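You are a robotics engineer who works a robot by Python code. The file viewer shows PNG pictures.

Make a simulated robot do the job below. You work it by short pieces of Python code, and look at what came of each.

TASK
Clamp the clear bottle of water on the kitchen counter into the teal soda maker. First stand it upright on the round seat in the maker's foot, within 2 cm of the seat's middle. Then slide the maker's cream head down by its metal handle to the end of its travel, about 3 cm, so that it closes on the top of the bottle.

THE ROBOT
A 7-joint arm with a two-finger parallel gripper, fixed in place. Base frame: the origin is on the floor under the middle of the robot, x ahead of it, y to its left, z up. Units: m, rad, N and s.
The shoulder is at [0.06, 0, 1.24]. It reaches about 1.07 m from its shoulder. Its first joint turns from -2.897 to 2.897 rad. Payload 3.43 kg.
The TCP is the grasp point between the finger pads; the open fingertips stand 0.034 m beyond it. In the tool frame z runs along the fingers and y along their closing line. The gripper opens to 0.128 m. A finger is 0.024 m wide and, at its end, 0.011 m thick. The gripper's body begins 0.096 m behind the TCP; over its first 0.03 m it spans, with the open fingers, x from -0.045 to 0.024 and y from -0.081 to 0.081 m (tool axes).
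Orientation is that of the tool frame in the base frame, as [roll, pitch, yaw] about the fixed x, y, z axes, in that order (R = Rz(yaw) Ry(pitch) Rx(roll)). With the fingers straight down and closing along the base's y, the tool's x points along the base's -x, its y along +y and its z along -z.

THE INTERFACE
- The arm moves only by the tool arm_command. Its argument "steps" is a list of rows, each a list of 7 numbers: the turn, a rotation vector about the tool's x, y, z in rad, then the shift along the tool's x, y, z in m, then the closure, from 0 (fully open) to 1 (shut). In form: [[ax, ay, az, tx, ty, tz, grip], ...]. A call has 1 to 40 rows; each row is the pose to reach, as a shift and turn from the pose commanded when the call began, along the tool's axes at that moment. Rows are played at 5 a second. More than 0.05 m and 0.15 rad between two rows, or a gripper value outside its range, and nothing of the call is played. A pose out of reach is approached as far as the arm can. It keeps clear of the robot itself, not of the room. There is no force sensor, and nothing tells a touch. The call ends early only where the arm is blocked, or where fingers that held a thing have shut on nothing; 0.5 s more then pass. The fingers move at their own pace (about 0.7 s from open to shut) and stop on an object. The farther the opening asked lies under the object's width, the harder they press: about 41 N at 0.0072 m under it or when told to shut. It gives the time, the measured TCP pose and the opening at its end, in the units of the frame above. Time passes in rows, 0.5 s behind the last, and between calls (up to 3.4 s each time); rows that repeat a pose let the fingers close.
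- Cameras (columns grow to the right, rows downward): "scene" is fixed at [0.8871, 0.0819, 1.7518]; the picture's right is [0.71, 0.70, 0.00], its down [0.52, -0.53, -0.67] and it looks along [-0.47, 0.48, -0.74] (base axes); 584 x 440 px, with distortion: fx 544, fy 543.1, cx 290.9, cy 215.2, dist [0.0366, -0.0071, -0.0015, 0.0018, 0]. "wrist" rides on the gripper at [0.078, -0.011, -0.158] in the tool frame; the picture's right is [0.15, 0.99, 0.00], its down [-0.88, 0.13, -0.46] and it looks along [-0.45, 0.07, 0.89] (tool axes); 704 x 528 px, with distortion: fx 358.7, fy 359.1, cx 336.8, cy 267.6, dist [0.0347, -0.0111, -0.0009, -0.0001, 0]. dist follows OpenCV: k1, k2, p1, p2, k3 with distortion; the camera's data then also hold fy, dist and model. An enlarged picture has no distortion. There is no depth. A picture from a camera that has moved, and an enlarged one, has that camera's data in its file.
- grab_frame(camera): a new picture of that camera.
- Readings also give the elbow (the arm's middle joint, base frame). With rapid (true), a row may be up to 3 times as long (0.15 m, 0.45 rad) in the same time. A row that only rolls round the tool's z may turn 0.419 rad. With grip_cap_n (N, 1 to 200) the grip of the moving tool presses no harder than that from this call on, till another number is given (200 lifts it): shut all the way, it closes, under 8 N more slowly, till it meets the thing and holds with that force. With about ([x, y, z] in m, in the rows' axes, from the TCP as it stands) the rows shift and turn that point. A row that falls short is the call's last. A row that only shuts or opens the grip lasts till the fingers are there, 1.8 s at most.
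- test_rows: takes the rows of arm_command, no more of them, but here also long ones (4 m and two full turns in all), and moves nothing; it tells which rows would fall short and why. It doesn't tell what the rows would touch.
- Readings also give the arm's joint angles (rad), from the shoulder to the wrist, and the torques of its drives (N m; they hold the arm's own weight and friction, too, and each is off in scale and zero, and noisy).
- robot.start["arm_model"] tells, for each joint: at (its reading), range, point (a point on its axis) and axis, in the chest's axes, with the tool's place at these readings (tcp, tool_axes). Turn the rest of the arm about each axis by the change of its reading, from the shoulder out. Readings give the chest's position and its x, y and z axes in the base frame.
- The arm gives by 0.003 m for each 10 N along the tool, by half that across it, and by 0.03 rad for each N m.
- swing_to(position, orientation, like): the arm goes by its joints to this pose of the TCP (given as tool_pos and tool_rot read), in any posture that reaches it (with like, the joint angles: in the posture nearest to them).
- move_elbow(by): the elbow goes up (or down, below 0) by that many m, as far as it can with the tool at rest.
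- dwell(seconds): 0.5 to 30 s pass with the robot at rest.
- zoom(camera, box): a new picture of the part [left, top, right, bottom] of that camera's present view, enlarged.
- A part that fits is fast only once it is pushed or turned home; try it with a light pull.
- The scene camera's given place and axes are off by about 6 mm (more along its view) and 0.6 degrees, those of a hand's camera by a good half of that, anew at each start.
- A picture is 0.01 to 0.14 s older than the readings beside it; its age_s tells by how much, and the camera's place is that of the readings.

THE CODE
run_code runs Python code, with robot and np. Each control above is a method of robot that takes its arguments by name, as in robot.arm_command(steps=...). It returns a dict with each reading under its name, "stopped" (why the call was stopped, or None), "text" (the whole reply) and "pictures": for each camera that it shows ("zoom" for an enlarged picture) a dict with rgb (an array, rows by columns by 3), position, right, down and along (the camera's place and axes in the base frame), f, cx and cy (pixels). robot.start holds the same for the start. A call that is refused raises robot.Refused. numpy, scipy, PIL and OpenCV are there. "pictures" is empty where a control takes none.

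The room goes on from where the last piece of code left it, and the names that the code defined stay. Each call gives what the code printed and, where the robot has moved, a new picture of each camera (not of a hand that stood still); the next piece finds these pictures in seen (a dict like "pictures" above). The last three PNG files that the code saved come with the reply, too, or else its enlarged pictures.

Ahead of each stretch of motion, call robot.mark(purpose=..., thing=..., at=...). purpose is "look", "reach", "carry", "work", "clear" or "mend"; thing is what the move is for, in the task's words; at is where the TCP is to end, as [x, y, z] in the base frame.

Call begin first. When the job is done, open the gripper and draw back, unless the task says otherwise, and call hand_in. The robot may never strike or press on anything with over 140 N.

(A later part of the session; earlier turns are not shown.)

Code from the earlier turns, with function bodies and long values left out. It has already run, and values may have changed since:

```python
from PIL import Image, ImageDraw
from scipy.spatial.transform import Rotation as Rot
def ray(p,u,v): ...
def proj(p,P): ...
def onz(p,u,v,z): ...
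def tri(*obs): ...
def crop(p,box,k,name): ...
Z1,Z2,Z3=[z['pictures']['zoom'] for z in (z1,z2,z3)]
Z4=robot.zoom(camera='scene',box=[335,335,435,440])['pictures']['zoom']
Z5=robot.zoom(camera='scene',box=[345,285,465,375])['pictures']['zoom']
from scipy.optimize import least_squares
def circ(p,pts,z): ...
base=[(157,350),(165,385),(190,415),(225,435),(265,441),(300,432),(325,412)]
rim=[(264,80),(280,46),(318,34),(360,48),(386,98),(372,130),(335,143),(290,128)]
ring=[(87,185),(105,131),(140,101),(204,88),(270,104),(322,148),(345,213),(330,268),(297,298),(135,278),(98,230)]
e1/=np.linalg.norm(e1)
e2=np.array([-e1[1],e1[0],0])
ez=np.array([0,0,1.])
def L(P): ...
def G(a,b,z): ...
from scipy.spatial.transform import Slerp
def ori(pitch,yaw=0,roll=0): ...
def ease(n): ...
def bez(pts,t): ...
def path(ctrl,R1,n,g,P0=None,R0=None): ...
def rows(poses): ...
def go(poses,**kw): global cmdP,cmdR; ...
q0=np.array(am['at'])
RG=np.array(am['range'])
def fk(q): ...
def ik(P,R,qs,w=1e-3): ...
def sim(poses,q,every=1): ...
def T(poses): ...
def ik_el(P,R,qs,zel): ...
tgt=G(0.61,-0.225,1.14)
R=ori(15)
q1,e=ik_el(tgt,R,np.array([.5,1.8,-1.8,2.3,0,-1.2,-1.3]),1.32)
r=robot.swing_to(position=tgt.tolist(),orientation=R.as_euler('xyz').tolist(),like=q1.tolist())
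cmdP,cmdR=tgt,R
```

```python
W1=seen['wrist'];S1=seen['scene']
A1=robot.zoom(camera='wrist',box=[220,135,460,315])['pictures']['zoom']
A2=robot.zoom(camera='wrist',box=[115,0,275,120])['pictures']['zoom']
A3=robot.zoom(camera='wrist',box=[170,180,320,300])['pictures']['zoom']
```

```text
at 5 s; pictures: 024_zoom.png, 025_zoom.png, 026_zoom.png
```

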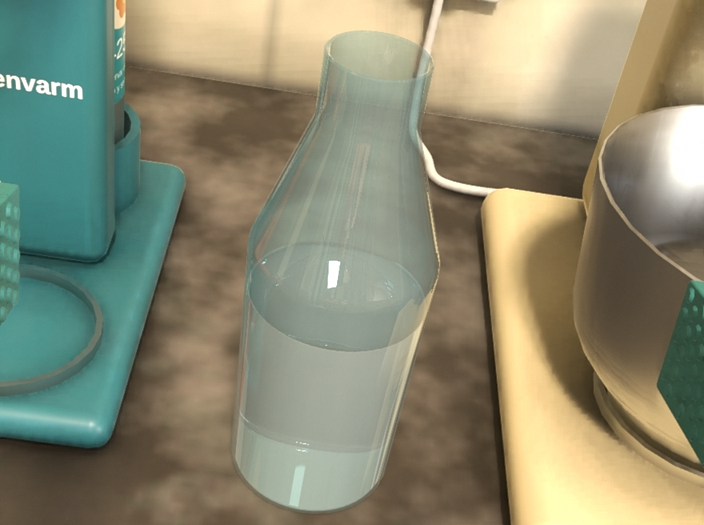

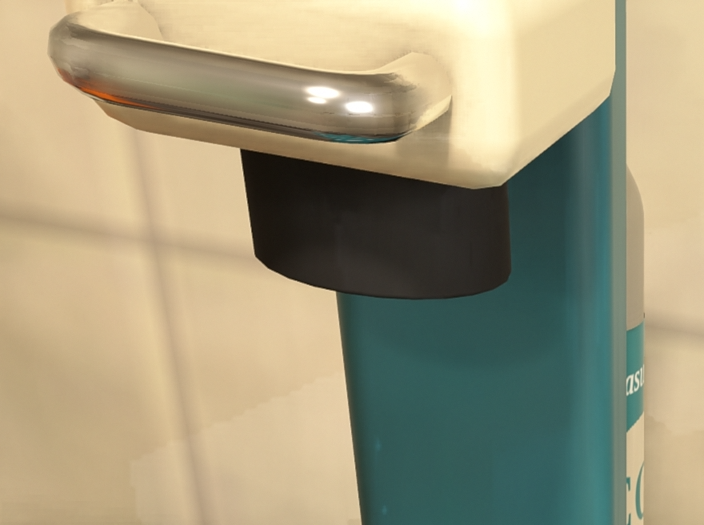

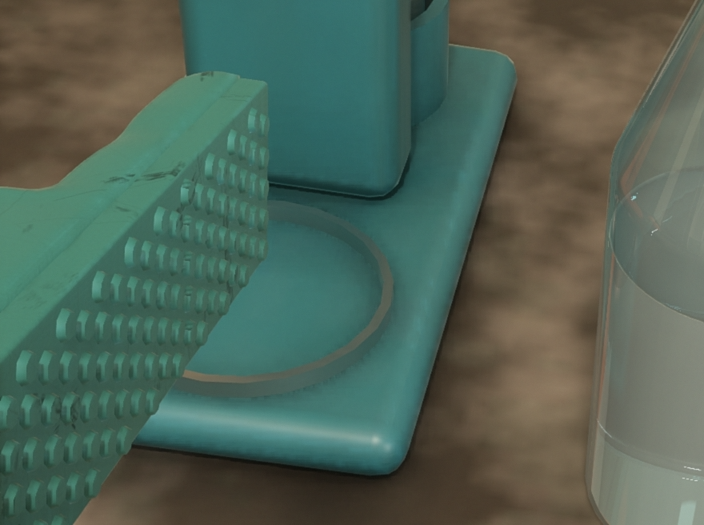

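```python
def circ2(obs,x0):
    def f(x):
        return np.concatenate([[np.linalg.norm(onz(p,u,v,x[2])[:2]-x[:2])-x[3] for u,v in pts] for p,pts in obs])
    r=least_squares(f,x0);return L(r.x[:3]).round(4),round(r.x[3],4),round(float(np.abs(r.fun).max()),4)
rimW=[(326,47),(340,34),(372,31),(410,40),(434,63),(420,77),(390,80),(350,72)]
baseW=[(233,462),(245,484),(270,503),(310,513),(350,507),(375,490)]
ringW=[(270,201),(320,210),(365,235),(388,265),(394,290),(383,322),(352,350),(305,372),(250,381),(190,377)]
print('rim',circ2([(Z4,rim),(A1,rimW)],[.743,.416,1.1,.018]))
print('base',circ2([(Z4,base),(A1,baseW)],[.743,.416,.9,.035]))
print('ring',circ2([(Z5,ring),(A3,ringW)],[.66,.55,.92,.045]))
X,e=tri((Z3,88,235),(A2,205,91));print('handle mid',L(X),e)
for u,v in [(256,257),(510,275)]:
    o,d=ray(A2,u,v);t=(0.859-o@e1)/(d@e1);print('collar',L(o+t*d))
o,d=ray(A2,383,266);t=(0.859-o@e1)/(d@e1);print('collar mid',L(o+t*d))
for u,v in [(249,240),(440,265)]:
    o,d=ray(A1,u,v);t=(0.818-o@e1)/(d@e1);print('shoulder',L(o+t*d))
print('mixer foot',L(onz(W1,395,322,.92)),L(onz(W1,385,203,.92)))
for z in (1.02,1.05,1.08): print('bowl',z,[L(np.array([*c[:2],z])).round(3).tolist()+[c[2]] for c in [circ(W1,[(425,190),(455,171),(540,192),(575,232),(545,255),(490,246),(445,222)],z)[0]]])
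print('foot',L(onz(A3,400,450,.91)),L(onz(A3,517,65,.91)),L(onz(A3,140,410,.915)),L(onz(A3,378,441,.915)))
B1=robot.zoom(camera='scene',box=[60,240,280,410])['pictures']['zoom']
Pm=np.array(r['tool_pos']);Rm=Rot.from_euler('xyz',r['tool_rot'])
def mark(p,pts,name,k=2):
    im=Image.fromarray(p['rgb']);im=im.resize((im.width*k,im.height*k),Image.BICUBIC);d=ImageDraw.Draw(im)
    for u,v in (proj(p,np.array(pts))+.5)*k: d.ellipse([u-2,v-2,u+2,v+2],fill=(255,0,0))
    im.save(name)
tips=[Pm+Rm.apply([x,y,.034]) for x in(-.012,.012) for y in(-.075,-.064,.064,.075)]+[Pm+Rm.apply([.078,-.011,-.158])]
mark(B1,tips,'a.png');mark(W1,tips[:-1],'b.png')
```

```text
rim (array([ 0.8187, -0.2353,  1.1008]), np.float64(0.0185), 0.0005)
base (array([ 0.8183, -0.2358,  0.9033]), np.float64(0.0359), 0.0008)
ring (array([ 0.8575, -0.0865,  0.9258]), np.float64(0.045), 0.0009)
handle mid [ 0.78360277 -0.08449233  1.19165955] [0.0004, 0.0004]
collar [ 0.859      -0.05804035  1.14682751]
collar [ 0.859      -0.11254591  1.15175799]
collar mid [ 0.859      -0.08527549  1.14929115]
shoulder [ 0.818      -0.19791636  1.01815163]
shoulder [ 0.818     -0.2734625  1.0192353]
mixer foot [ 0.76469309 -0.32407333  0.92      ] [ 1.03987003 -0.32856129  0.92      ]
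bowl 1.02 [[0.905, -0.452, 1.02, np.float64(0.1005)]]
bowl 1.05 [[0.85, -0.422, 1.05, np.float64(0.0877)]]
bowl 1.08 [[0.796, -0.392, 1.08, np.float64(0.0748)]]
foot [ 0.81022028 -0.14403304  0.91      ] [ 1.03311865 -0.14592934  0.91      ] [ 0.80798691 -0.06842817  0.915     ] [ 0.8079121 -0.1380238  0.915    ]
at 5 s; pictures: a.png, b.png
```

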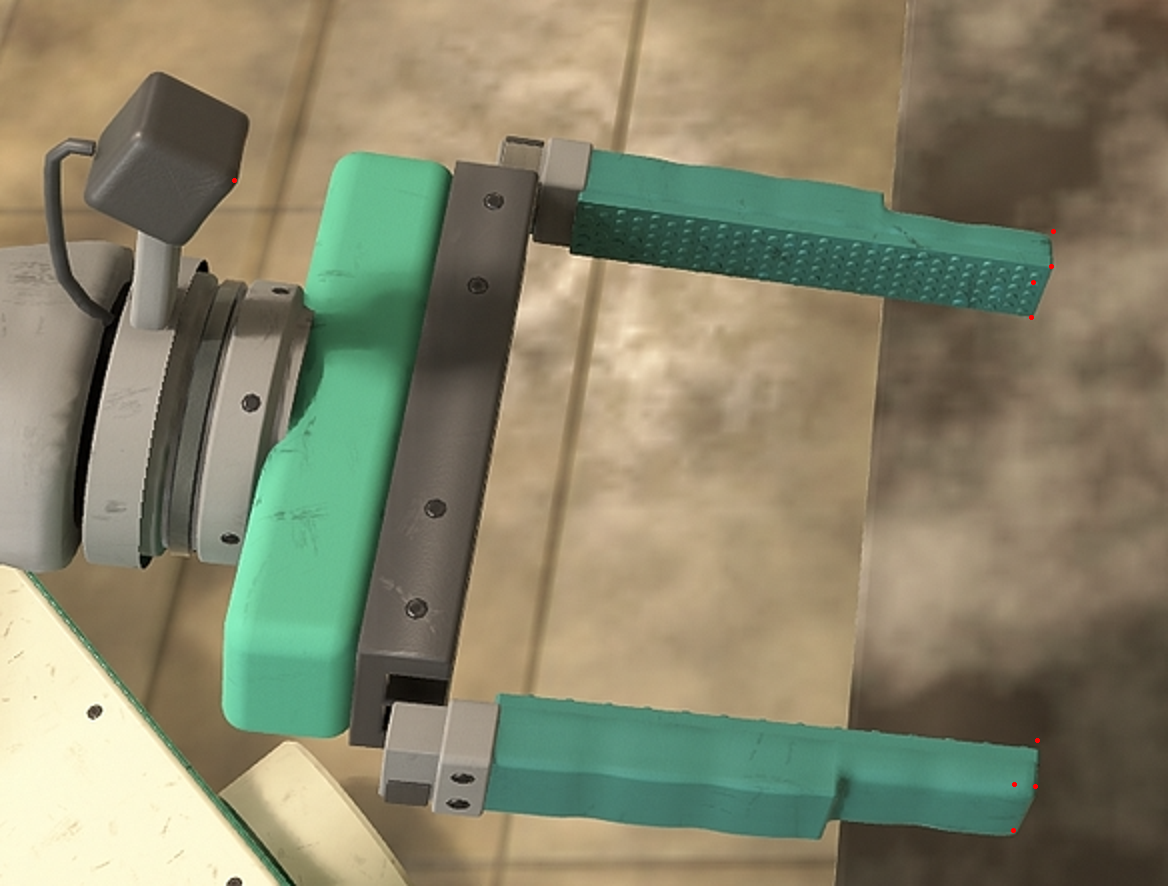

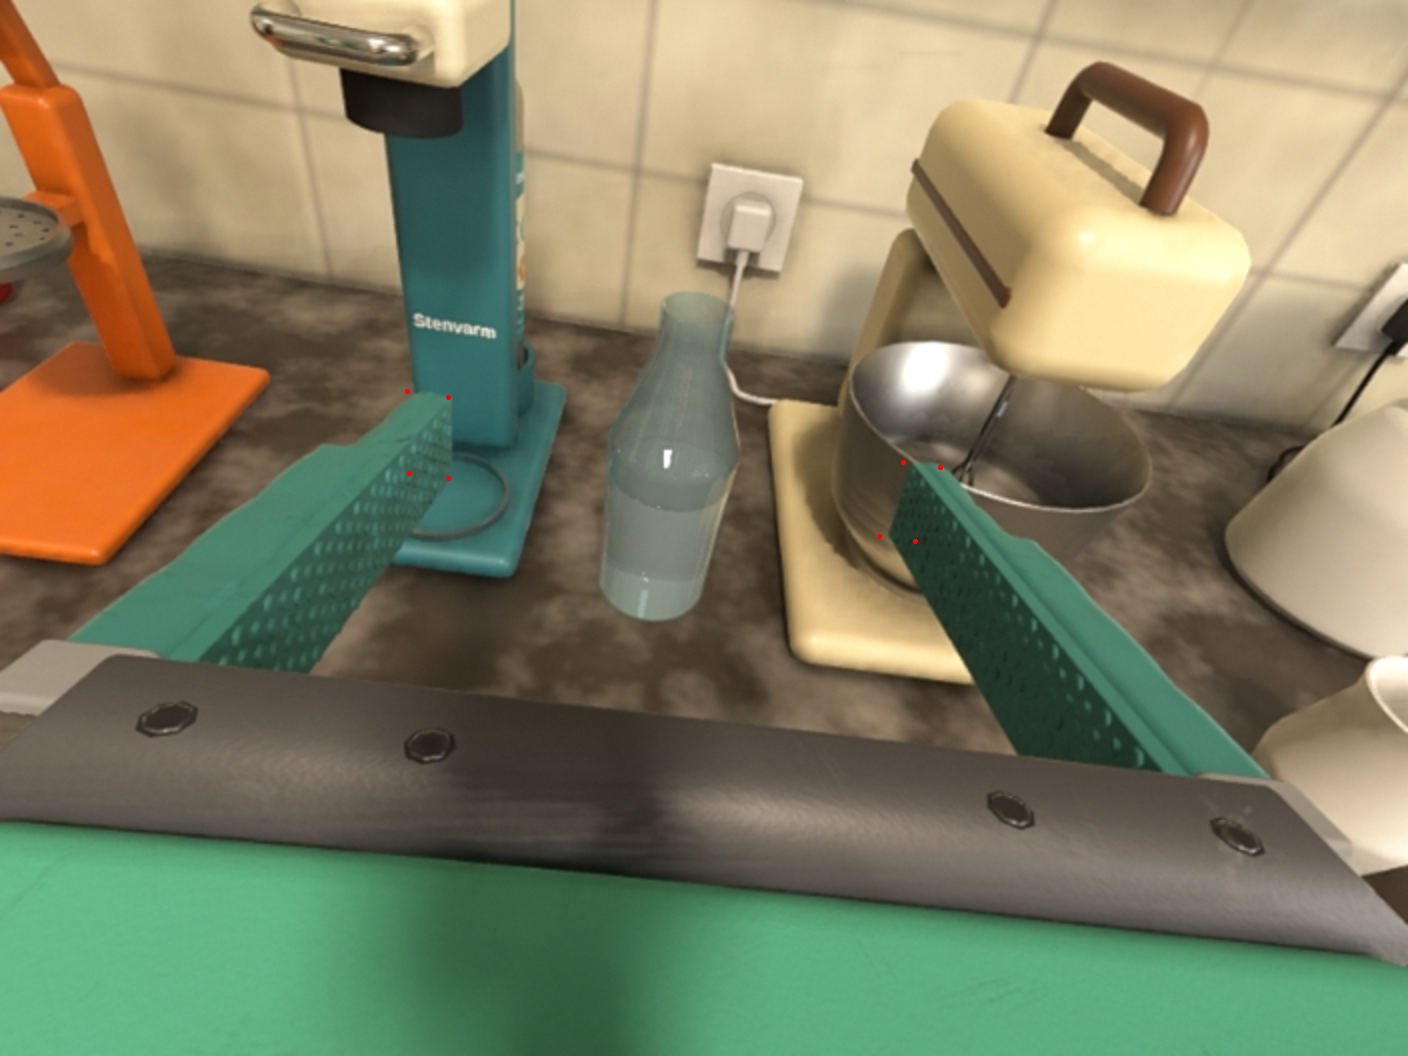

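```python
gp=G(.8185,-.2355,.98);g_open=1-0.108/0.128
p=path([G(.635,-.2355,1.02),G(.70,-.2355,.99),gp],ori(15),14,g_open)
seatP=G(.8578,-.0858,1.0)
T(p+[(G(.8185,-.2355,1.017),ori(15),0),(seatP+.017*ez,ori(15),0),(seatP,ori(15),0),(G(.72,-.085,1.03),ori(15),0),(G(.72,-.085,1.19),ori(0,0,90),0),(G(.77,-.085,1.19),ori(0,0,90),0),(G(.77,-.085,1.15),ori(0,0,90),0)])
q=sim(p,np.array(r['joint angles']),4)
```

```text
every row is in reach
1 [ 0.611 -0.225  1.135] [ 0.76  1.77 -1.8   2.4   0.04 -0.8  -1.4 ] 0.0 elb [ 0.09 -0.47  1.32] wr [ 0.37 -0.23  1.2 ] 0.376
5 [ 0.642 -0.232  1.056] [ 0.69  1.6  -1.92  2.27 -0.12 -0.78 -1.43] 0.0 elb [ 0.12 -0.47  1.24] wr [ 0.4  -0.23  1.12] 0.422
9 [ 0.728 -0.235  0.996] [ 0.53  1.47 -1.94  1.99 -0.19 -0.7  -1.42] 0.0 elb [ 0.19 -0.45  1.18] wr [ 0.49 -0.24  1.06] 0.516
13 [ 0.813 -0.235  0.98 ] [ 0.36  1.44 -1.91  1.73 -0.17 -0.61 -1.41] 0.0 elb [ 0.25 -0.42  1.17] wr [ 0.57 -0.24  1.05] 0.595
14 [ 0.818 -0.235  0.98 ] [ 0.35  1.44 -1.91  1.71 -0.17 -0.6  -1.41] 0.0 elb [ 0.26 -0.42  1.17] wr [ 0.58 -0.24  1.04] 0.6
at 5 s; pictures: scene, wrist
```

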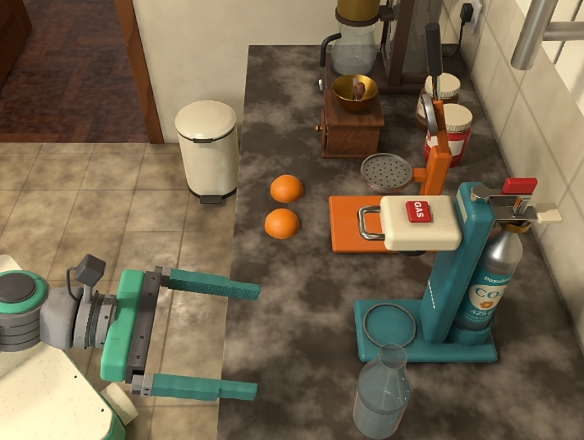

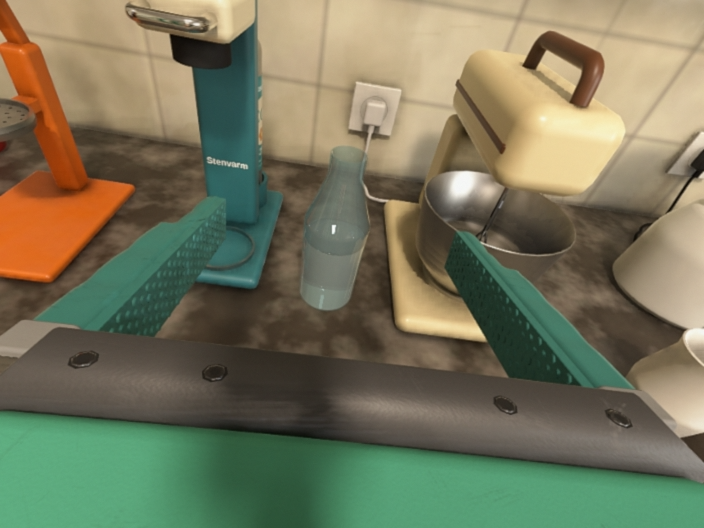

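```python
robot.mark(purpose='reach',thing='clear bottle of water',at=gp.round(4).tolist())
r=go(p)
```

```text
t: 7.9
tool_pos: [0.7427, 0.415, 0.9805]
tool_rot: [3.134, -1.308, 0.798]
opening: 0.108
joint angles: [0.349, 1.442, -1.906, 1.714, -0.168, -0.602, -1.408]
joint torques: [0.29, 28.48, 12.77, 3.14, -0.67, -0.5, 0.14]
elbow: [0.4767, -0.1104, 1.1731]
joints allow a turn about the tool's z of: [6.283, -2.618]
chest position: [0.0598, -0.0005, 1.2403]
chest axes: [[1.0, -0.0004, 0.0], [0.0004, 1.0, 0.0], [0.0, 0.0, 1.0]]
meas L [ 0.8176 -0.2352  0.9805] cmd L [ 0.8185 -0.2355  0.98  ] rot err [ 0.0005 -0.001  -0.0022]
at 8 s; pictures: scene, wrist
```

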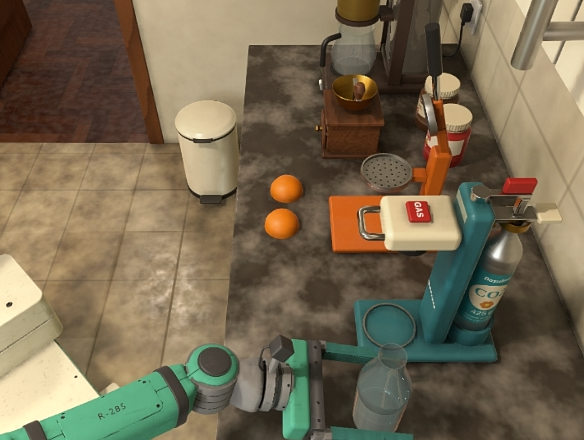

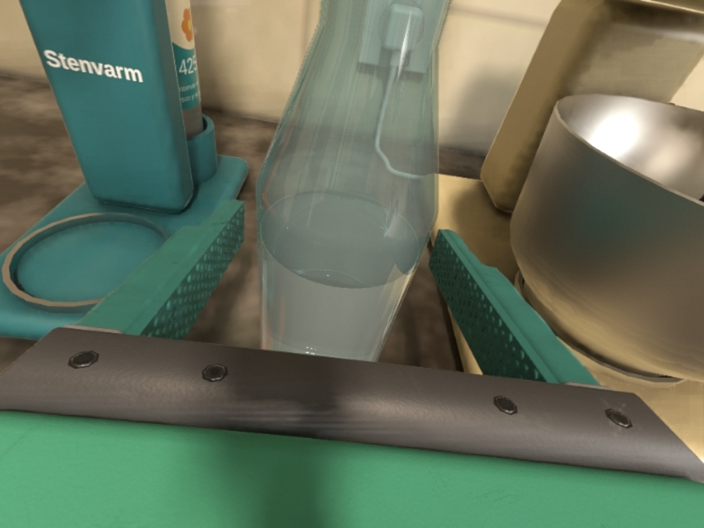

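```python
W2=seen['wrist']
def circle(c,rad,n=36): return [c+rad*(np.cos(t)*e1+np.sin(t)*e2) for t in np.linspace(0,2*np.pi,n,endpoint=False)]
mark(W2,circle(G(.8578,-.0858,.925),.045)+circle(G(.8185,-.2355,1.0),.0365),'a.png')
r=go([(gp,ori(15),1)],grip_cap_n=35)
```

```text
t: 9.2
tool_pos: [0.7422, 0.4153, 0.9804]
tool_rot: [3.127, -1.306, 0.805]
opening: 0.0728
joint angles: [0.349, 1.442, -1.906, 1.716, -0.168, -0.602, -1.408]
joint torques: [2.03, 27.73, 12.82, 0.98, -0.63, -0.85, 0.16]
elbow: [0.4767, -0.1104, 1.1731]
joints allow a turn about the tool's z of: [6.283, -2.618]
chest position: [0.0597, -0.0004, 1.2403]
chest axes: [[1.0, -0.0004, 0.0001], [0.0004, 1.0, 0.0], [-0.0001, 0.0, 1.0]]
meas L [ 0.8175 -0.2346  0.9804] cmd L [ 0.8185 -0.2355  0.98  ] rot err [ 0.0002 -0.003  -0.004 ]
at 9 s; pictures: scene, wrist, a.png
```

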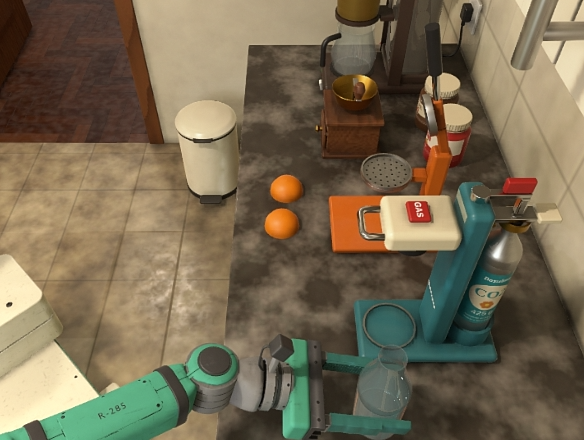

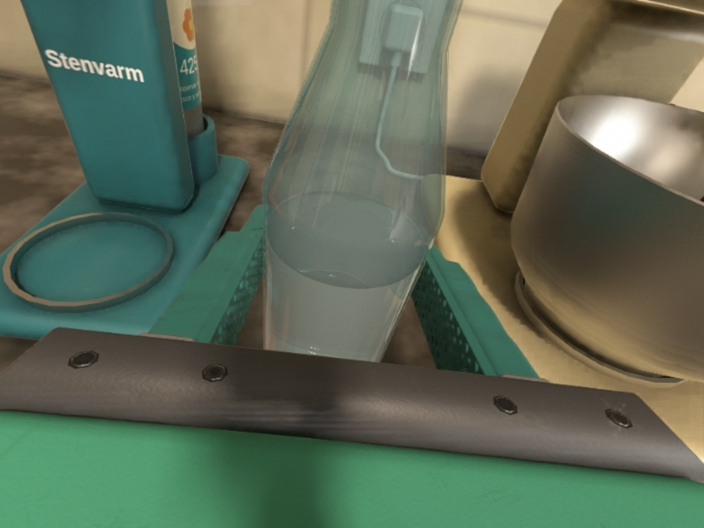

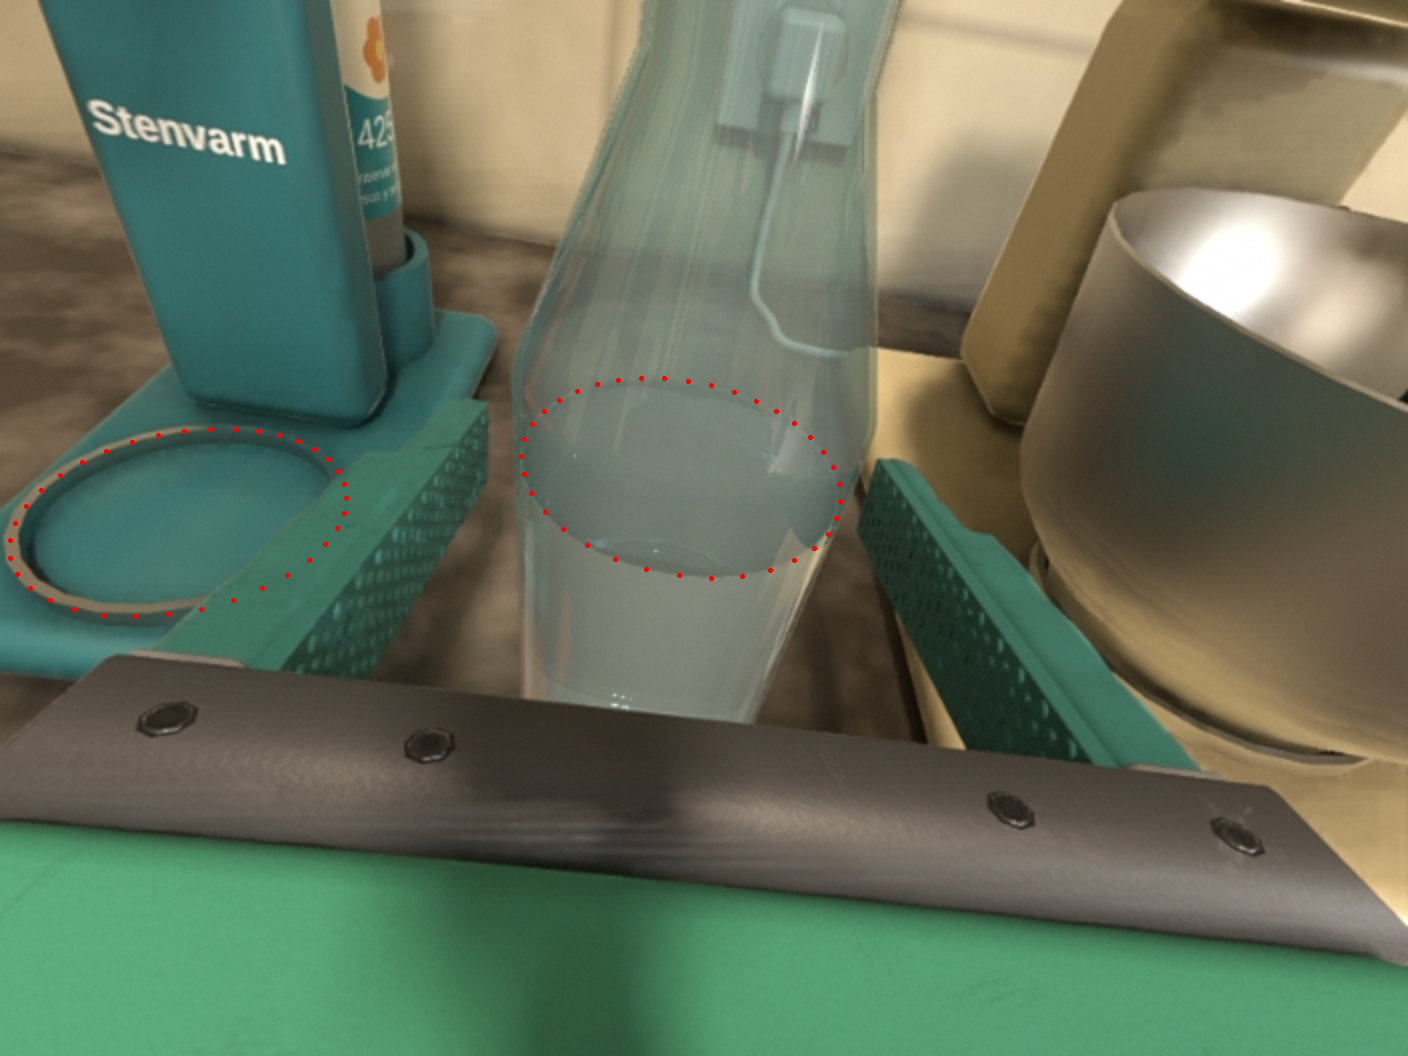

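```python
W3=seen['wrist']
A4=robot.zoom(camera='wrist',box=[0,185,190,330])['pictures']['zoom']
robot.mark(purpose='carry',thing='clear bottle of water',at=seatP.round(4).tolist())
r=go(path([G(.8185,-.2355,1.012),G(.824,-.22,1.018),G(.834,-.19,1.018)],ori(15),7,1))
Z7=robot.zoom(camera='scene',box=[320,280,480,425])['pictures']['zoom']
Pm=np.array(r['tool_pos'])
mark(Z7,circle(Pm+.12*ez,.0185)+circle(Pm-.079*ez,.036)+circle(G(.8578,-.0858,.925),.045),'a.png')
Image.fromarray(A4['rgb']).save('b.png')
```

```text
t: 10.9
tool_pos: [0.7226, 0.4576, 1.0194]
tool_rot: [3.127, -1.308, 0.801]
opening: 0.0728
joint angles: [0.267, 1.515, -1.888, 1.749, -0.065, -0.691, -1.417]
joint torques: [0.83, 31.34, 15.98, 2.01, -1.67, -0.53, 0.13]
elbow: [0.4885, -0.0784, 1.2012]
joints allow a turn about the tool's z of: [6.283, -2.443]
chest position: [0.06, -0.0004, 1.2403]
chest axes: [[1.0, 0.0001, -0.0001], [-0.0001, 1.0, -0.0001], [0.0001, 0.0001, 1.0]]
meas L [ 0.8337 -0.1909  1.0194] cmd L [ 0.834 -0.19   1.018] rot err [-0.0036 -0.001  -0.003 ]
at 11 s; pictures: scene, wrist, a.png, b.png
```

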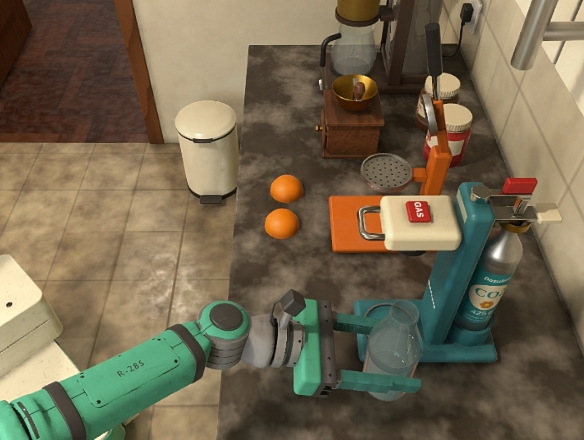

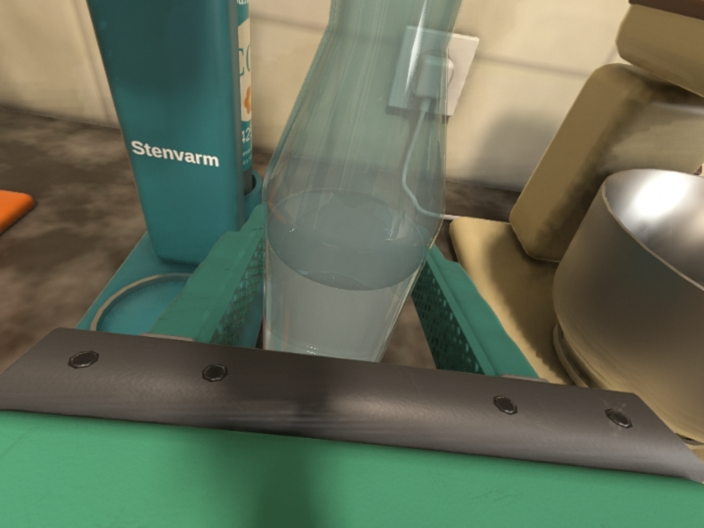

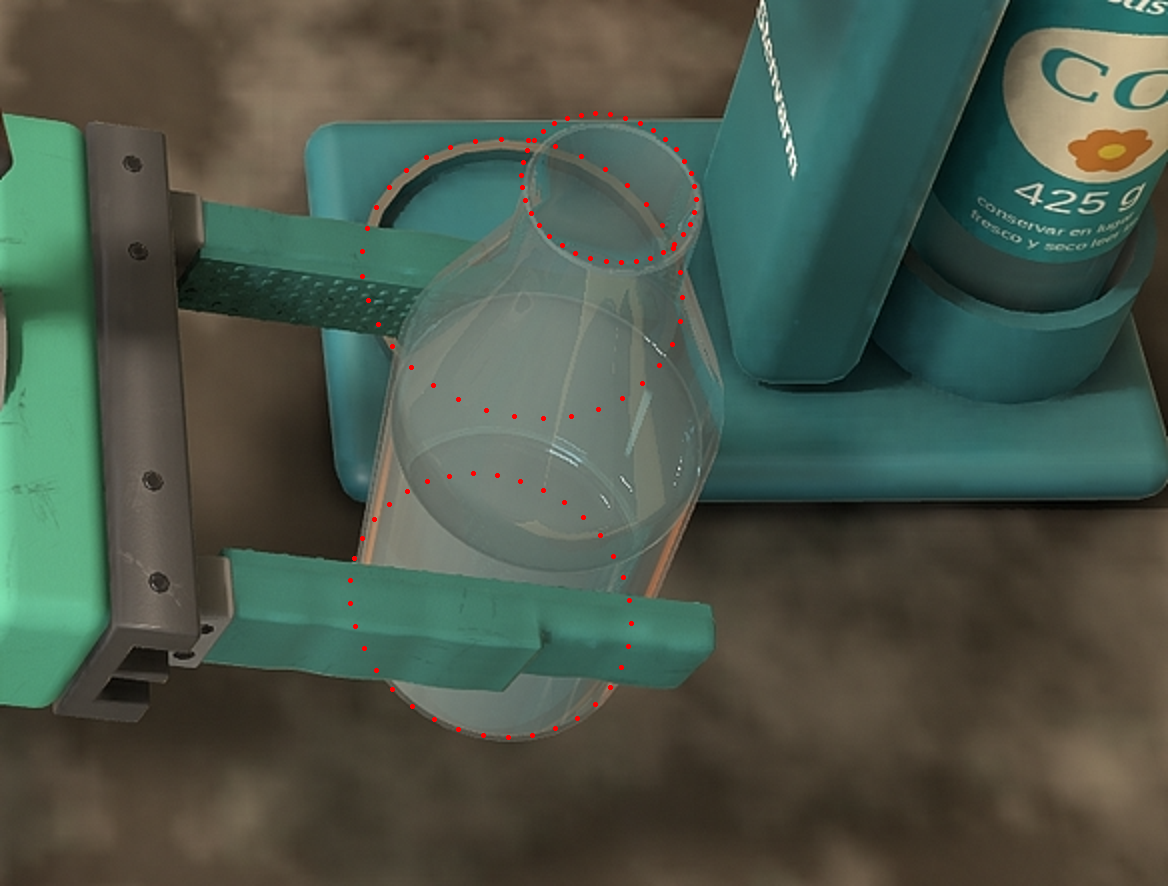

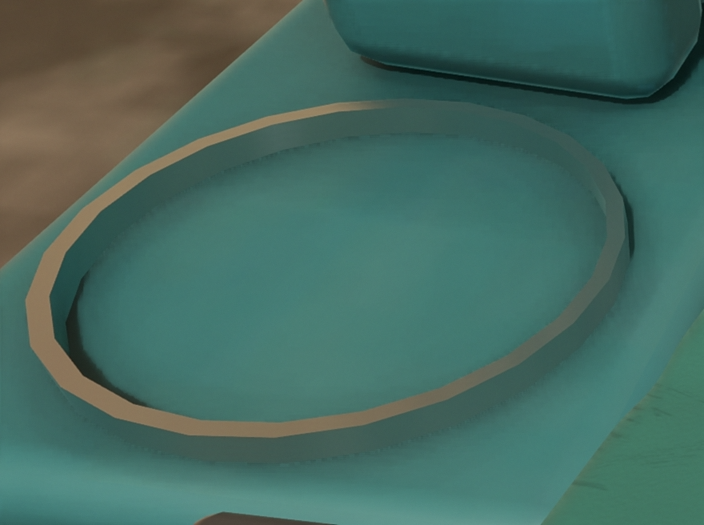

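```python
ringN=[(25,301),(29,345),(60,386),(116,418),(190,435),(274,437),(362,425),(443,401),(512,368),(565,330),(603,288),(624,247),(626,209),(545,123),(480,105),(412,99),(343,102),(272,115),(204,138),(140,168),(88,205),(48,251)]
print(circ2([(Z5,ring),(A3,ringW),(A4,ringN)],[.66,.55,.92,.045]))
print(circ2([(Z5,ring),(A4,ringN)],[.66,.55,.92,.045]))
print(circ2([(A3,ringW),(A4,ringN)],[.66,.55,.92,.045]))
c=circ(A4,ringN,.926)[0];print(c,L(np.array([*c[:2],0])))
for u,v in [(205,462),(290,463),(520,392),(632,262)]:
    print(least_squares(lambda z:np.linalg.norm(onz(A4,u,v,z[0])[:2]-c[:2])-c[2],[.92]).x)
```

```text
(array([ 0.8573, -0.086 ,  0.9253]), np.float64(0.0451), 0.0016)
(array([ 0.8575, -0.0854,  0.9246]), np.float64(0.0453), 0.0011)
(array([ 0.8529, -0.0888,  0.9293]), np.float64(0.0439), 0.0009)
[0.664  0.5471 0.0449] [ 0.85601856 -0.08629385  0.        ]
[0.91959306]
[0.91984976]
[0.92018675]
[0.91850968]
at 11 s; pictures: none, as the robot has not moved
```

```python
seatP=G(.857,-.086,.9995)
robot.mark(purpose='carry',thing='clear bottle of water',at=seatP.round(4).tolist())
over=G(.857,-.086,1.015)
p=path([G(.852,-.13,1.018),over],ori(15),8,1)+path([seatP],ori(15),4,1,P0=over)
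r=go(p)
Z8=robot.zoom(camera='scene',box=[320,225,480,370])['pictures']['zoom']
Pm=np.array(r['tool_pos'])
mark(Z8,circle(Pm+.12*ez,.0185)+circle(G(.857,-.086,.92),.036),'a.png')
```

```text
t: 13.6
tool_pos: [0.6636, 0.5472, 1.0004]
tool_rot: [3.122, -1.309, 0.81]
opening: 0.0728
joint angles: [0.075, 1.461, -1.876, 1.714, -0.054, -0.853, -1.424]
joint torques: [0.09, 29.69, 13.21, 2.06, -1.11, -0.52, 0.21]
elbow: [0.4905, 0.0051, 1.1787]
joints allow a turn about the tool's z of: [6.283, -2.443]
chest position: [0.0598, -0.0004, 1.2403]
chest axes: [[1.0, -0.0001, 0.0001], [0.0001, 1.0, 0.0], [-0.0001, 0.0, 1.0]]
meas L [ 0.8558 -0.0859  1.0004] cmd L [ 0.857  -0.086   0.9995] rot err [ 0.0001  0.0001 -0.0053]
at 14 s; pictures: scene, wrist, a.png
```

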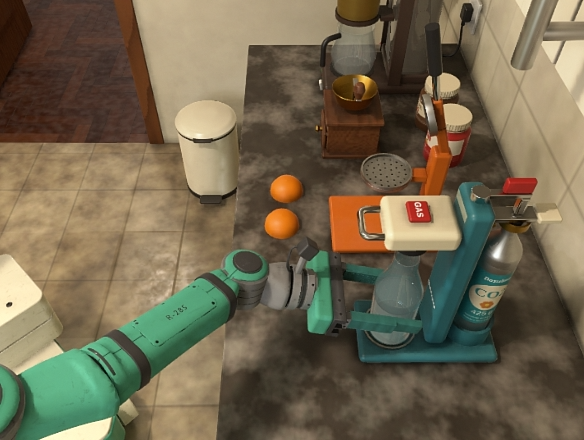

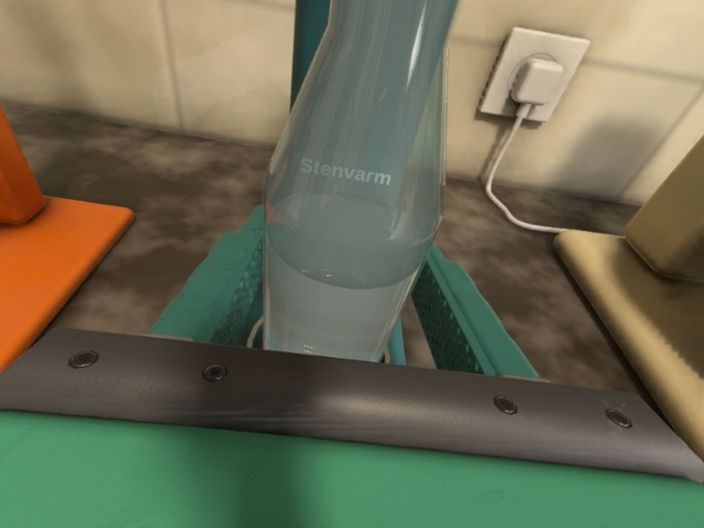

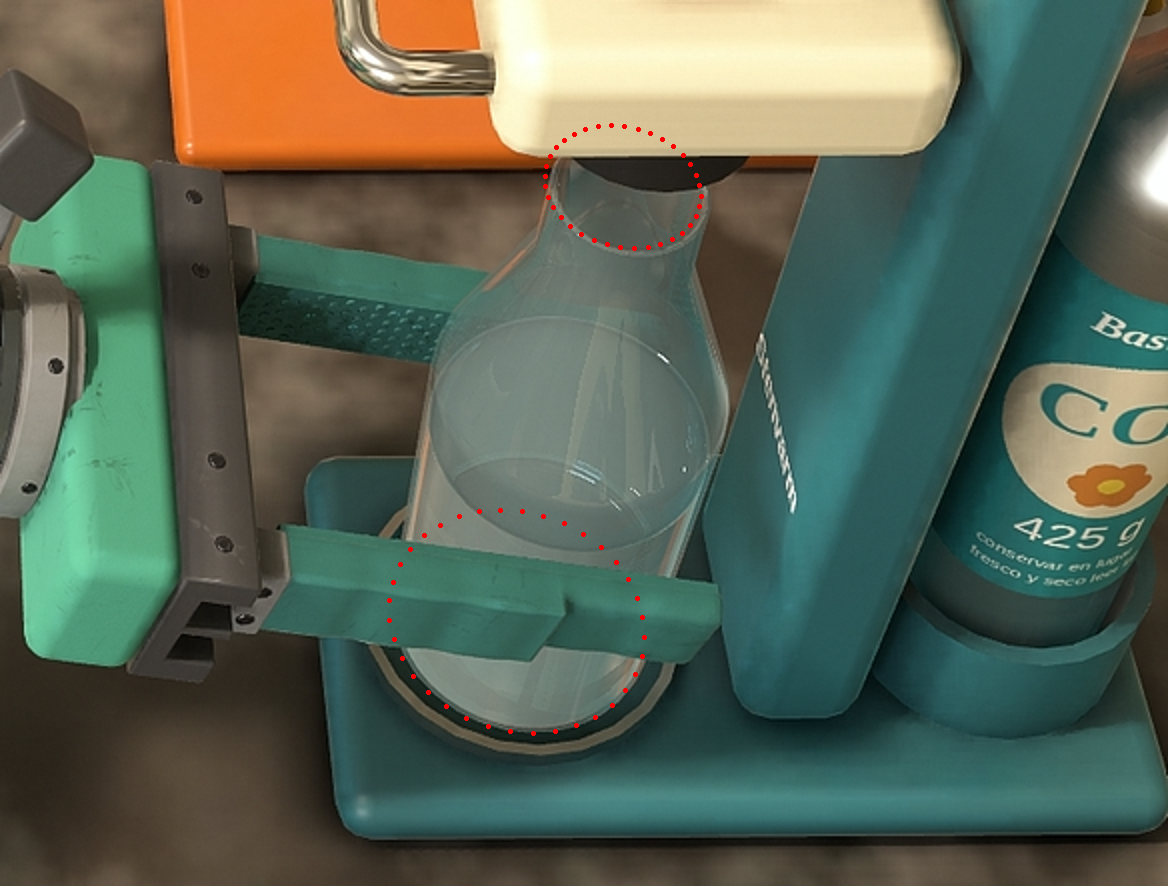

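```python
def sm(x): x=np.clip(x,0,1);return x*x*(3-2*x)
Rh=ori(0,0,90);pre=G(.725,-.085,1.192)
g1=1-.10/.128;g2=1-.05/.128
sl=Slerp([0,1],Rot.concatenate([ori(15),Rh]))
n=22;p=[]
for i,t in enumerate(ease(n)):
    u=sm((i+1-6)/(n-6))
    p.append((bez([seatP,G(.70,-.086,1.01),G(.69,-.086,1.06),G(.69,-.085,1.192),pre],t),sl(u),g1+(g2-g1)*sm((i+1-8)/10)))
def clear(P,R,g):
    w=.064*(1-g)
    pts=np.array([L(P+R.apply([x,sg*y,z])) for x in(-.012,0,.012) for sg in(1,-1) for y in(w,w+.015) for z in np.linspace(-.096,.034,14)]+[L(P+R.apply([.1,y,-.15])) for y in(-.03,.01)])
    rb=np.interp(pts[:,2],[1.04,1.095,1.12,1.121],[.037,.019,.019,-1])
    db=(np.hypot(pts[:,0]-.857,pts[:,1]+.086)-rb).min()
    def box(lo,hi): return np.linalg.norm(np.maximum(0,np.maximum(np.array(lo)-pts,pts-np.array(hi))),axis=1).min()
    return round(db,3),round(box([.777,-.118,1.185],[.815,-.052,1.198]),3),round(box([.811,-.128,1.168],[.91,-.043,1.215]),3)
prev=cmdR
for P,R,g in p: print(L(P).round(3),round((prev.inv()*R).magnitude(),3),round(g,2),clear(P,R,g));prev=R
q=sim(p,np.array(r['joint angles']),5)
T(p)
```

```text
[ 0.853 -0.086  1.   ] 0.0 0.22 (np.float64(0.013), np.float64(0.066), np.float64(0.083))
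[ 0.843 -0.086  1.001] 0.0 0.22 (np.float64(0.013), np.float64(0.072), np.float64(0.093))
[ 0.827 -0.086  1.002] 0.0 0.22 (np.float64(0.013), np.float64(0.083), np.float64(0.107))
[ 0.809 -0.086  1.005] 0.0 0.22 (np.float64(0.015), np.float64(0.098), np.float64(0.124))
[ 0.788 -0.086  1.009] 0.0 0.22 (np.float64(0.023), np.float64(0.115), np.float64(0.143))
[ 0.769 -0.086  1.016] 0.0 0.22 (np.float64(0.035), np.float64(0.132), np.float64(0.146))
[ 0.75  -0.086  1.025] 0.018 0.22 (np.float64(0.05), np.float64(0.148), np.float64(0.141))
[ 0.734 -0.086  1.036] 0.05 0.22 (np.float64(0.063), np.float64(0.14), np.float64(0.132))
[ 0.721 -0.086  1.05 ] 0.078 0.23 (np.float64(0.077), np.float64(0.126), np.float64(0.119))
[ 0.712 -0.086  1.067] 0.102 0.26 (np.float64(0.086), np.float64(0.106), np.float64(0.104))
[ 0.705 -0.086  1.085] 0.12 0.3 (np.float64(0.095), np.float64(0.084), np.float64(0.09))
[ 0.701 -0.086  1.104] 0.134 0.36 (np.float64(0.102), np.float64(0.063), np.float64(0.079))
[ 0.7   -0.085  1.124] 0.143 0.41 (np.float64(0.107), np.float64(0.047), np.float64(0.074))
[ 0.7   -0.085  1.142] 0.148 0.47 (np.float64(0.107), np.float64(0.039), np.float64(0.073))
[ 0.703 -0.085  1.158] 0.148 0.52 (np.float64(0.106), np.float64(0.037), np.float64(0.071))
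[ 0.706 -0.085  1.171] 0.143 0.57 (np.float64(1.115), np.float64(0.035), np.float64(0.068))
[ 0.71  -0.085  1.18 ] 0.134 0.6 (np.float64(1.111), np.float64(0.032), np.float64(0.065))
[ 0.714 -0.085  1.187] 0.12 0.61 (np.float64(1.107), np.float64(0.03), np.float64(0.062))
[ 0.718 -0.085  1.19 ] 0.102 0.61 (np.float64(1.104), np.float64(0.028), np.float64(0.058))
[ 0.722 -0.085  1.192] 0.078 0.61 (np.float64(1.101), np.float64(0.027), np.float64(0.055))
[ 0.724 -0.085  1.192] 0.05 0.61 (np.float64(1.099), np.float64(0.026), np.float64(0.053))
[ 0.725 -0.085  1.192] 0.018 0.61 (np.float64(1.098), np.float64(0.025), np.float64(0.052))
1 [ 0.853 -0.086  1.   ] [ 0.08  1.46 -1.88  1.72 -0.06 -0.86 -1.42] 0.0 elb [ 0.35 -0.35  1.18] wr [ 0.61 -0.09  1.06] 0.597
6 [ 0.769 -0.086  1.016] [ 0.22  1.48 -1.9   2.01 -0.08 -1.01 -1.43] 0.0 elb [ 0.31 -0.39  1.19] wr [ 0.53 -0.09  1.08] 0.511
11 [ 0.705 -0.086  1.085] [ 0.37  1.41 -1.76  2.24 -0.03 -1.06 -1.27] 0.0 elb [ 0.25 -0.42  1.16] wr [ 0.46 -0.1   1.14] 0.433
16 [ 0.706 -0.085  1.171] [ 0.37  1.17 -1.47  2.27  0.04 -1.07 -0.92] 0.0 elb [ 0.24 -0.4   1.07] wr [ 0.46 -0.1   1.19] 0.42
21 [ 0.724 -0.085  1.192] [ 0.27  0.97 -1.3   2.23 -0.03 -1.07 -0.66] 0.0 elb [ 0.25 -0.34  1.  ] wr [ 0.47 -0.09  1.19] 0.436
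22 [ 0.725 -0.085  1.192] [ 0.27  0.96 -1.29  2.23 -0.03 -1.07 -0.65] 0.0 elb [ 0.25 -0.34  1.  ] wr [ 0.47 -0.09  1.19] 0.436
every row is in reach
at 14 s; pictures: scene, wrist
```

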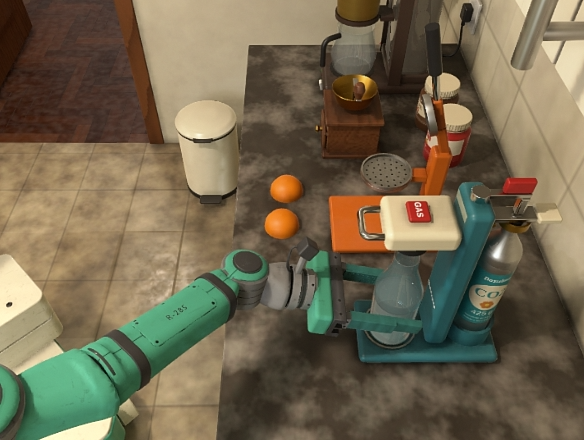

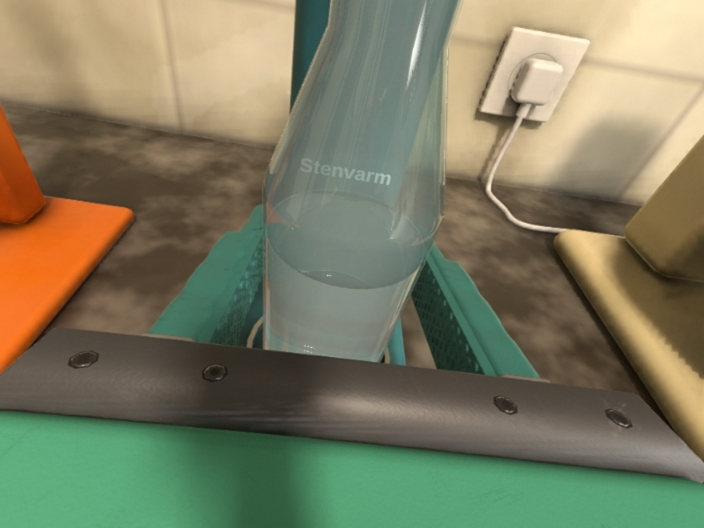

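```python
robot.mark(purpose='clear',thing='clear bottle of water',at=seatP.round(4).tolist())
r=go([(seatP,ori(15),g1)])
if r['opening']>.095:
    robot.mark(purpose='reach',thing="metal handle of the maker's cream head",at=G(.771,-.085,1.192).round(4).tolist())
    r=go(p)
```

```text
t: 14.2
tool_pos: [0.6638, 0.5487, 0.9991]
tool_rot: [-3.133, -1.306, 0.78]
opening: 0.0999
joint angles: [0.077, 1.457, -1.874, 1.712, -0.054, -0.85, -1.421]
joint torques: [0.61, 28.34, 13.09, 2.33, -1.09, -0.29, 0.18]
elbow: [0.492, 0.001, 1.1755]
joints allow a turn about the tool's z of: [6.283, -2.443]
chest position: [0.0597, -0.0004, 1.2403]
chest axes: [[1.0, -0.0002, 0.0], [0.0002, 1.0, 0.0], [0.0, 0.0, 1.0]]
meas L [ 0.857  -0.085   0.9991] cmd L [ 0.857  -0.086   0.9995] rot err [-0.0007 -0.003   0.0025]
t: 19.2
tool_pos: [0.572, 0.4556, 1.1921]
tool_rot: [-1.569, 0.0, -0.781]
opening: 0.0518
joint angles: [0.267, 0.949, -1.283, 2.229, -0.033, -1.07, -0.66]
joint torques: [0.21, 21.68, 8.92, 6.28, -0.93, 0.68, 0.08]
elbow: [0.4177, -0.0599, 0.9971]
joints allow a turn about the tool's z of: [6.283, -2.793]
chest position: [0.0598, -0.0005, 1.2403]
chest axes: [[1.0, 0.0002, 0.0], [-0.0002, 1.0, 0.0], [0.0, 0.0, 1.0]]
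meas L [ 0.7263 -0.0854  1.1921] cmd L [ 0.725 -0.085  1.192] rot err [ 0.0018 -0.0002  0.    ]
at 19 s; pictures: scene, wrist
```

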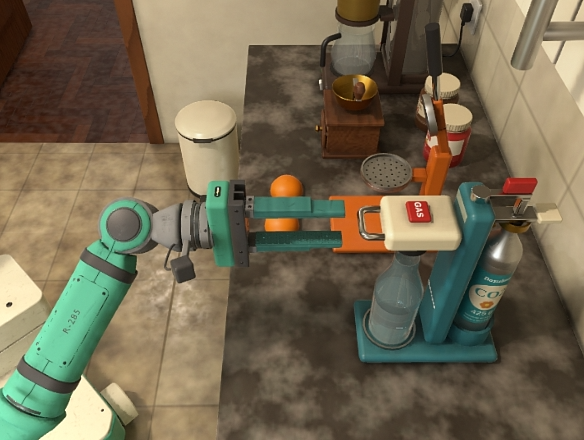

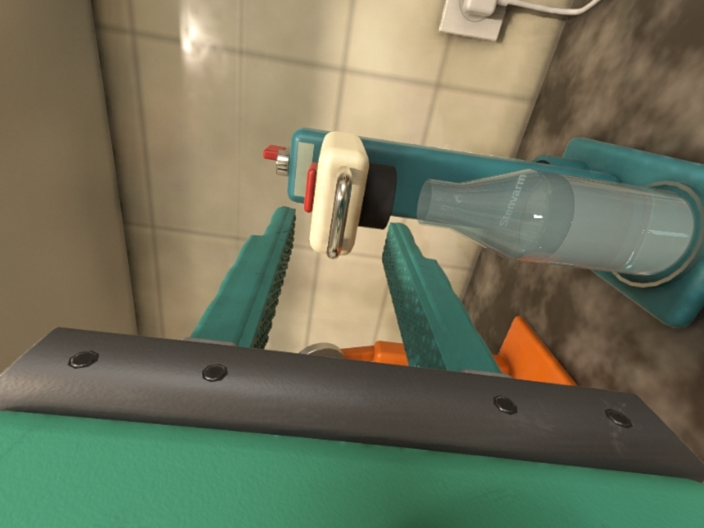

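```python
W4=seen['wrist']
A5=robot.zoom(camera='wrist',box=[260,120,460,270])['pictures']['zoom']
Z9=robot.zoom(camera='scene',box=[330,235,470,365])['pictures']['zoom']
mark(A5,[G(.7836,-.085+d,1.1917) for d in(-.02,-.01,0,.01,.02)]+[G(.812,-.085+d,1.1917+h) for d in(-.035,.035) for h in(-.012,0,.012)]+circle(G(.8575,-.0855,1.12),.0185)+circle(G(.8575,-.0855,1.149),.026),'a.png')
Image.fromarray(A5['rgb']).save('b.png');Image.fromarray(Z9['rgb']).save('c.png')
```

```text
at 19 s; pictures: a.png, b.png, c.png
```

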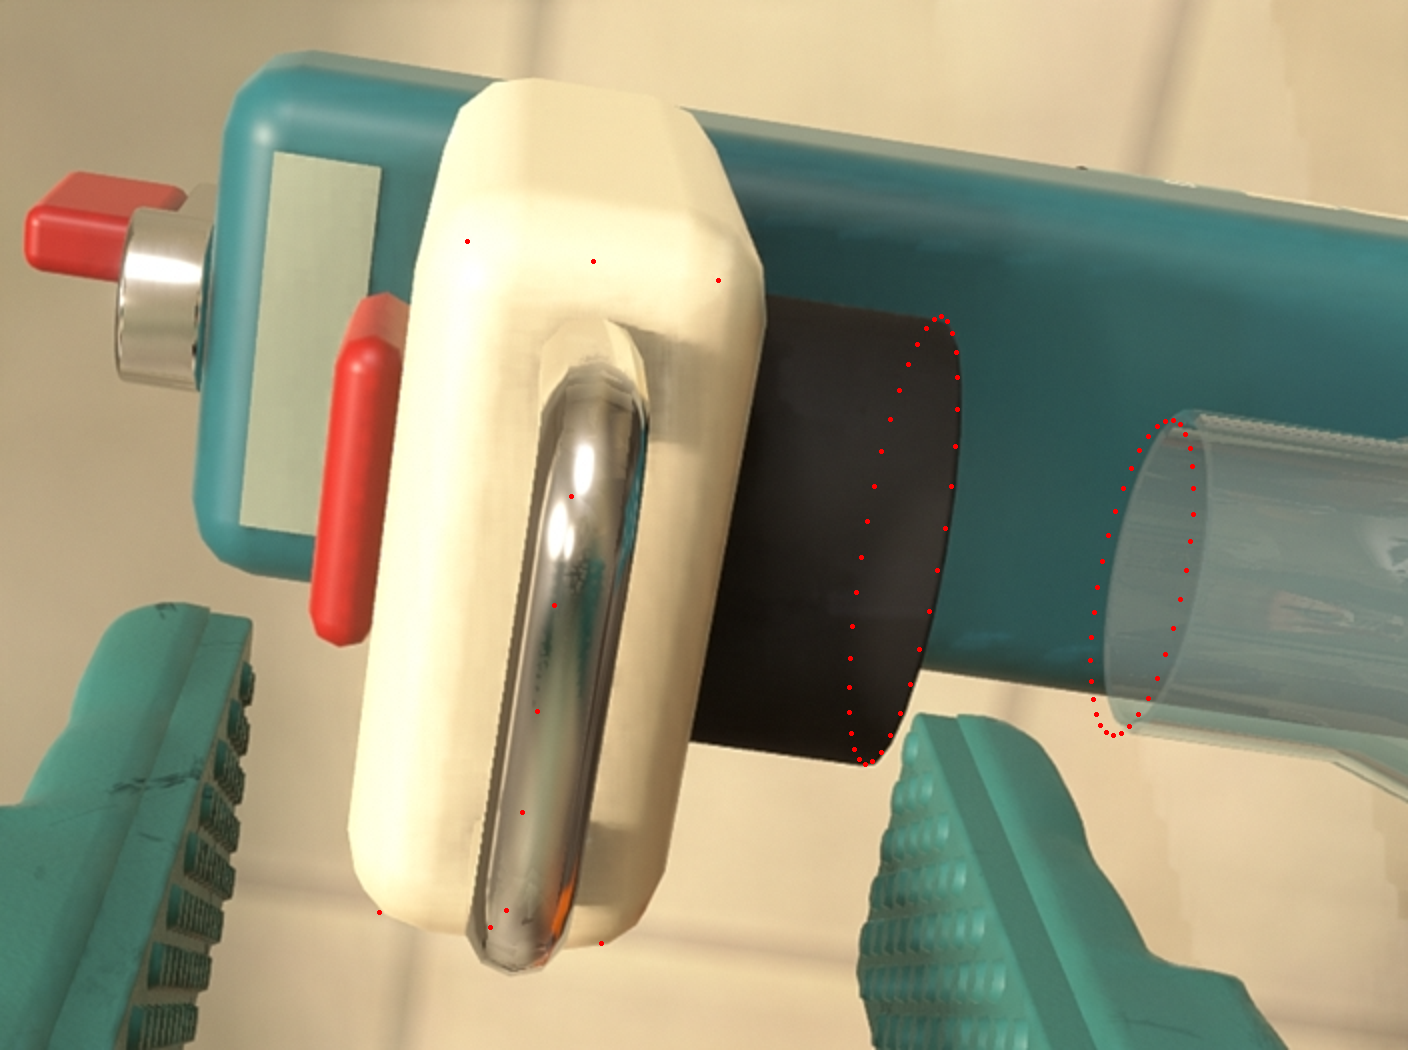

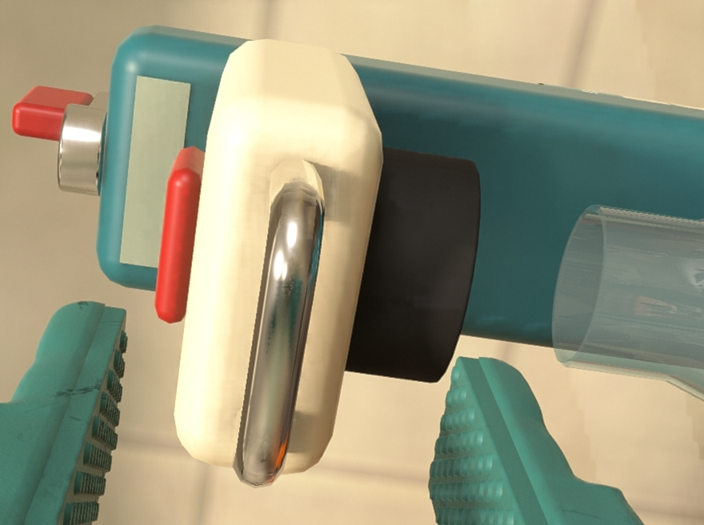

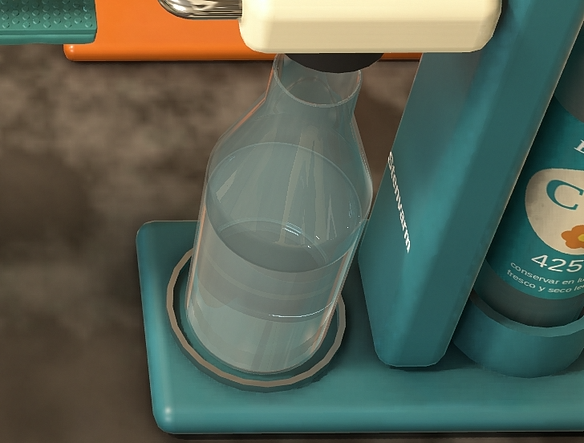

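```python
hp=G(.771,-.085,1.190)
robot.mark(purpose='reach',thing="metal handle of the maker's cream head",at=hp.round(4).tolist())
r=go(path([hp],Rh,5,1-.04/.128)+[(hp,Rh,1)],grip_cap_n=40)
```

```text
t: 20.9
tool_pos: [0.6043, 0.4886, 1.1884]
tool_rot: [-1.57, 0.0, -0.78]
opening: 0.0091
joint angles: [0.199, 0.99, -1.258, 2.093, -0.038, -0.998, -0.628]
joint torques: [1.37, 23.14, 10.64, 5.86, -1.13, 0.1, 0.14]
elbow: [0.4343, -0.0353, 1.0104]
joints allow a turn about the tool's z of: [6.283, -2.793]
chest position: [0.0597, -0.0004, 1.2403]
chest axes: [[1.0, -0.0001, 0.0001], [0.0001, 1.0, -0.0001], [-0.0001, 0.0001, 1.0]]
meas L [ 0.7724 -0.0851  1.1884] cmd L [ 0.771 -0.085  1.19 ] rot err [ 0.0008 -0.0012  0.    ]
at 21 s; pictures: scene, wrist
```

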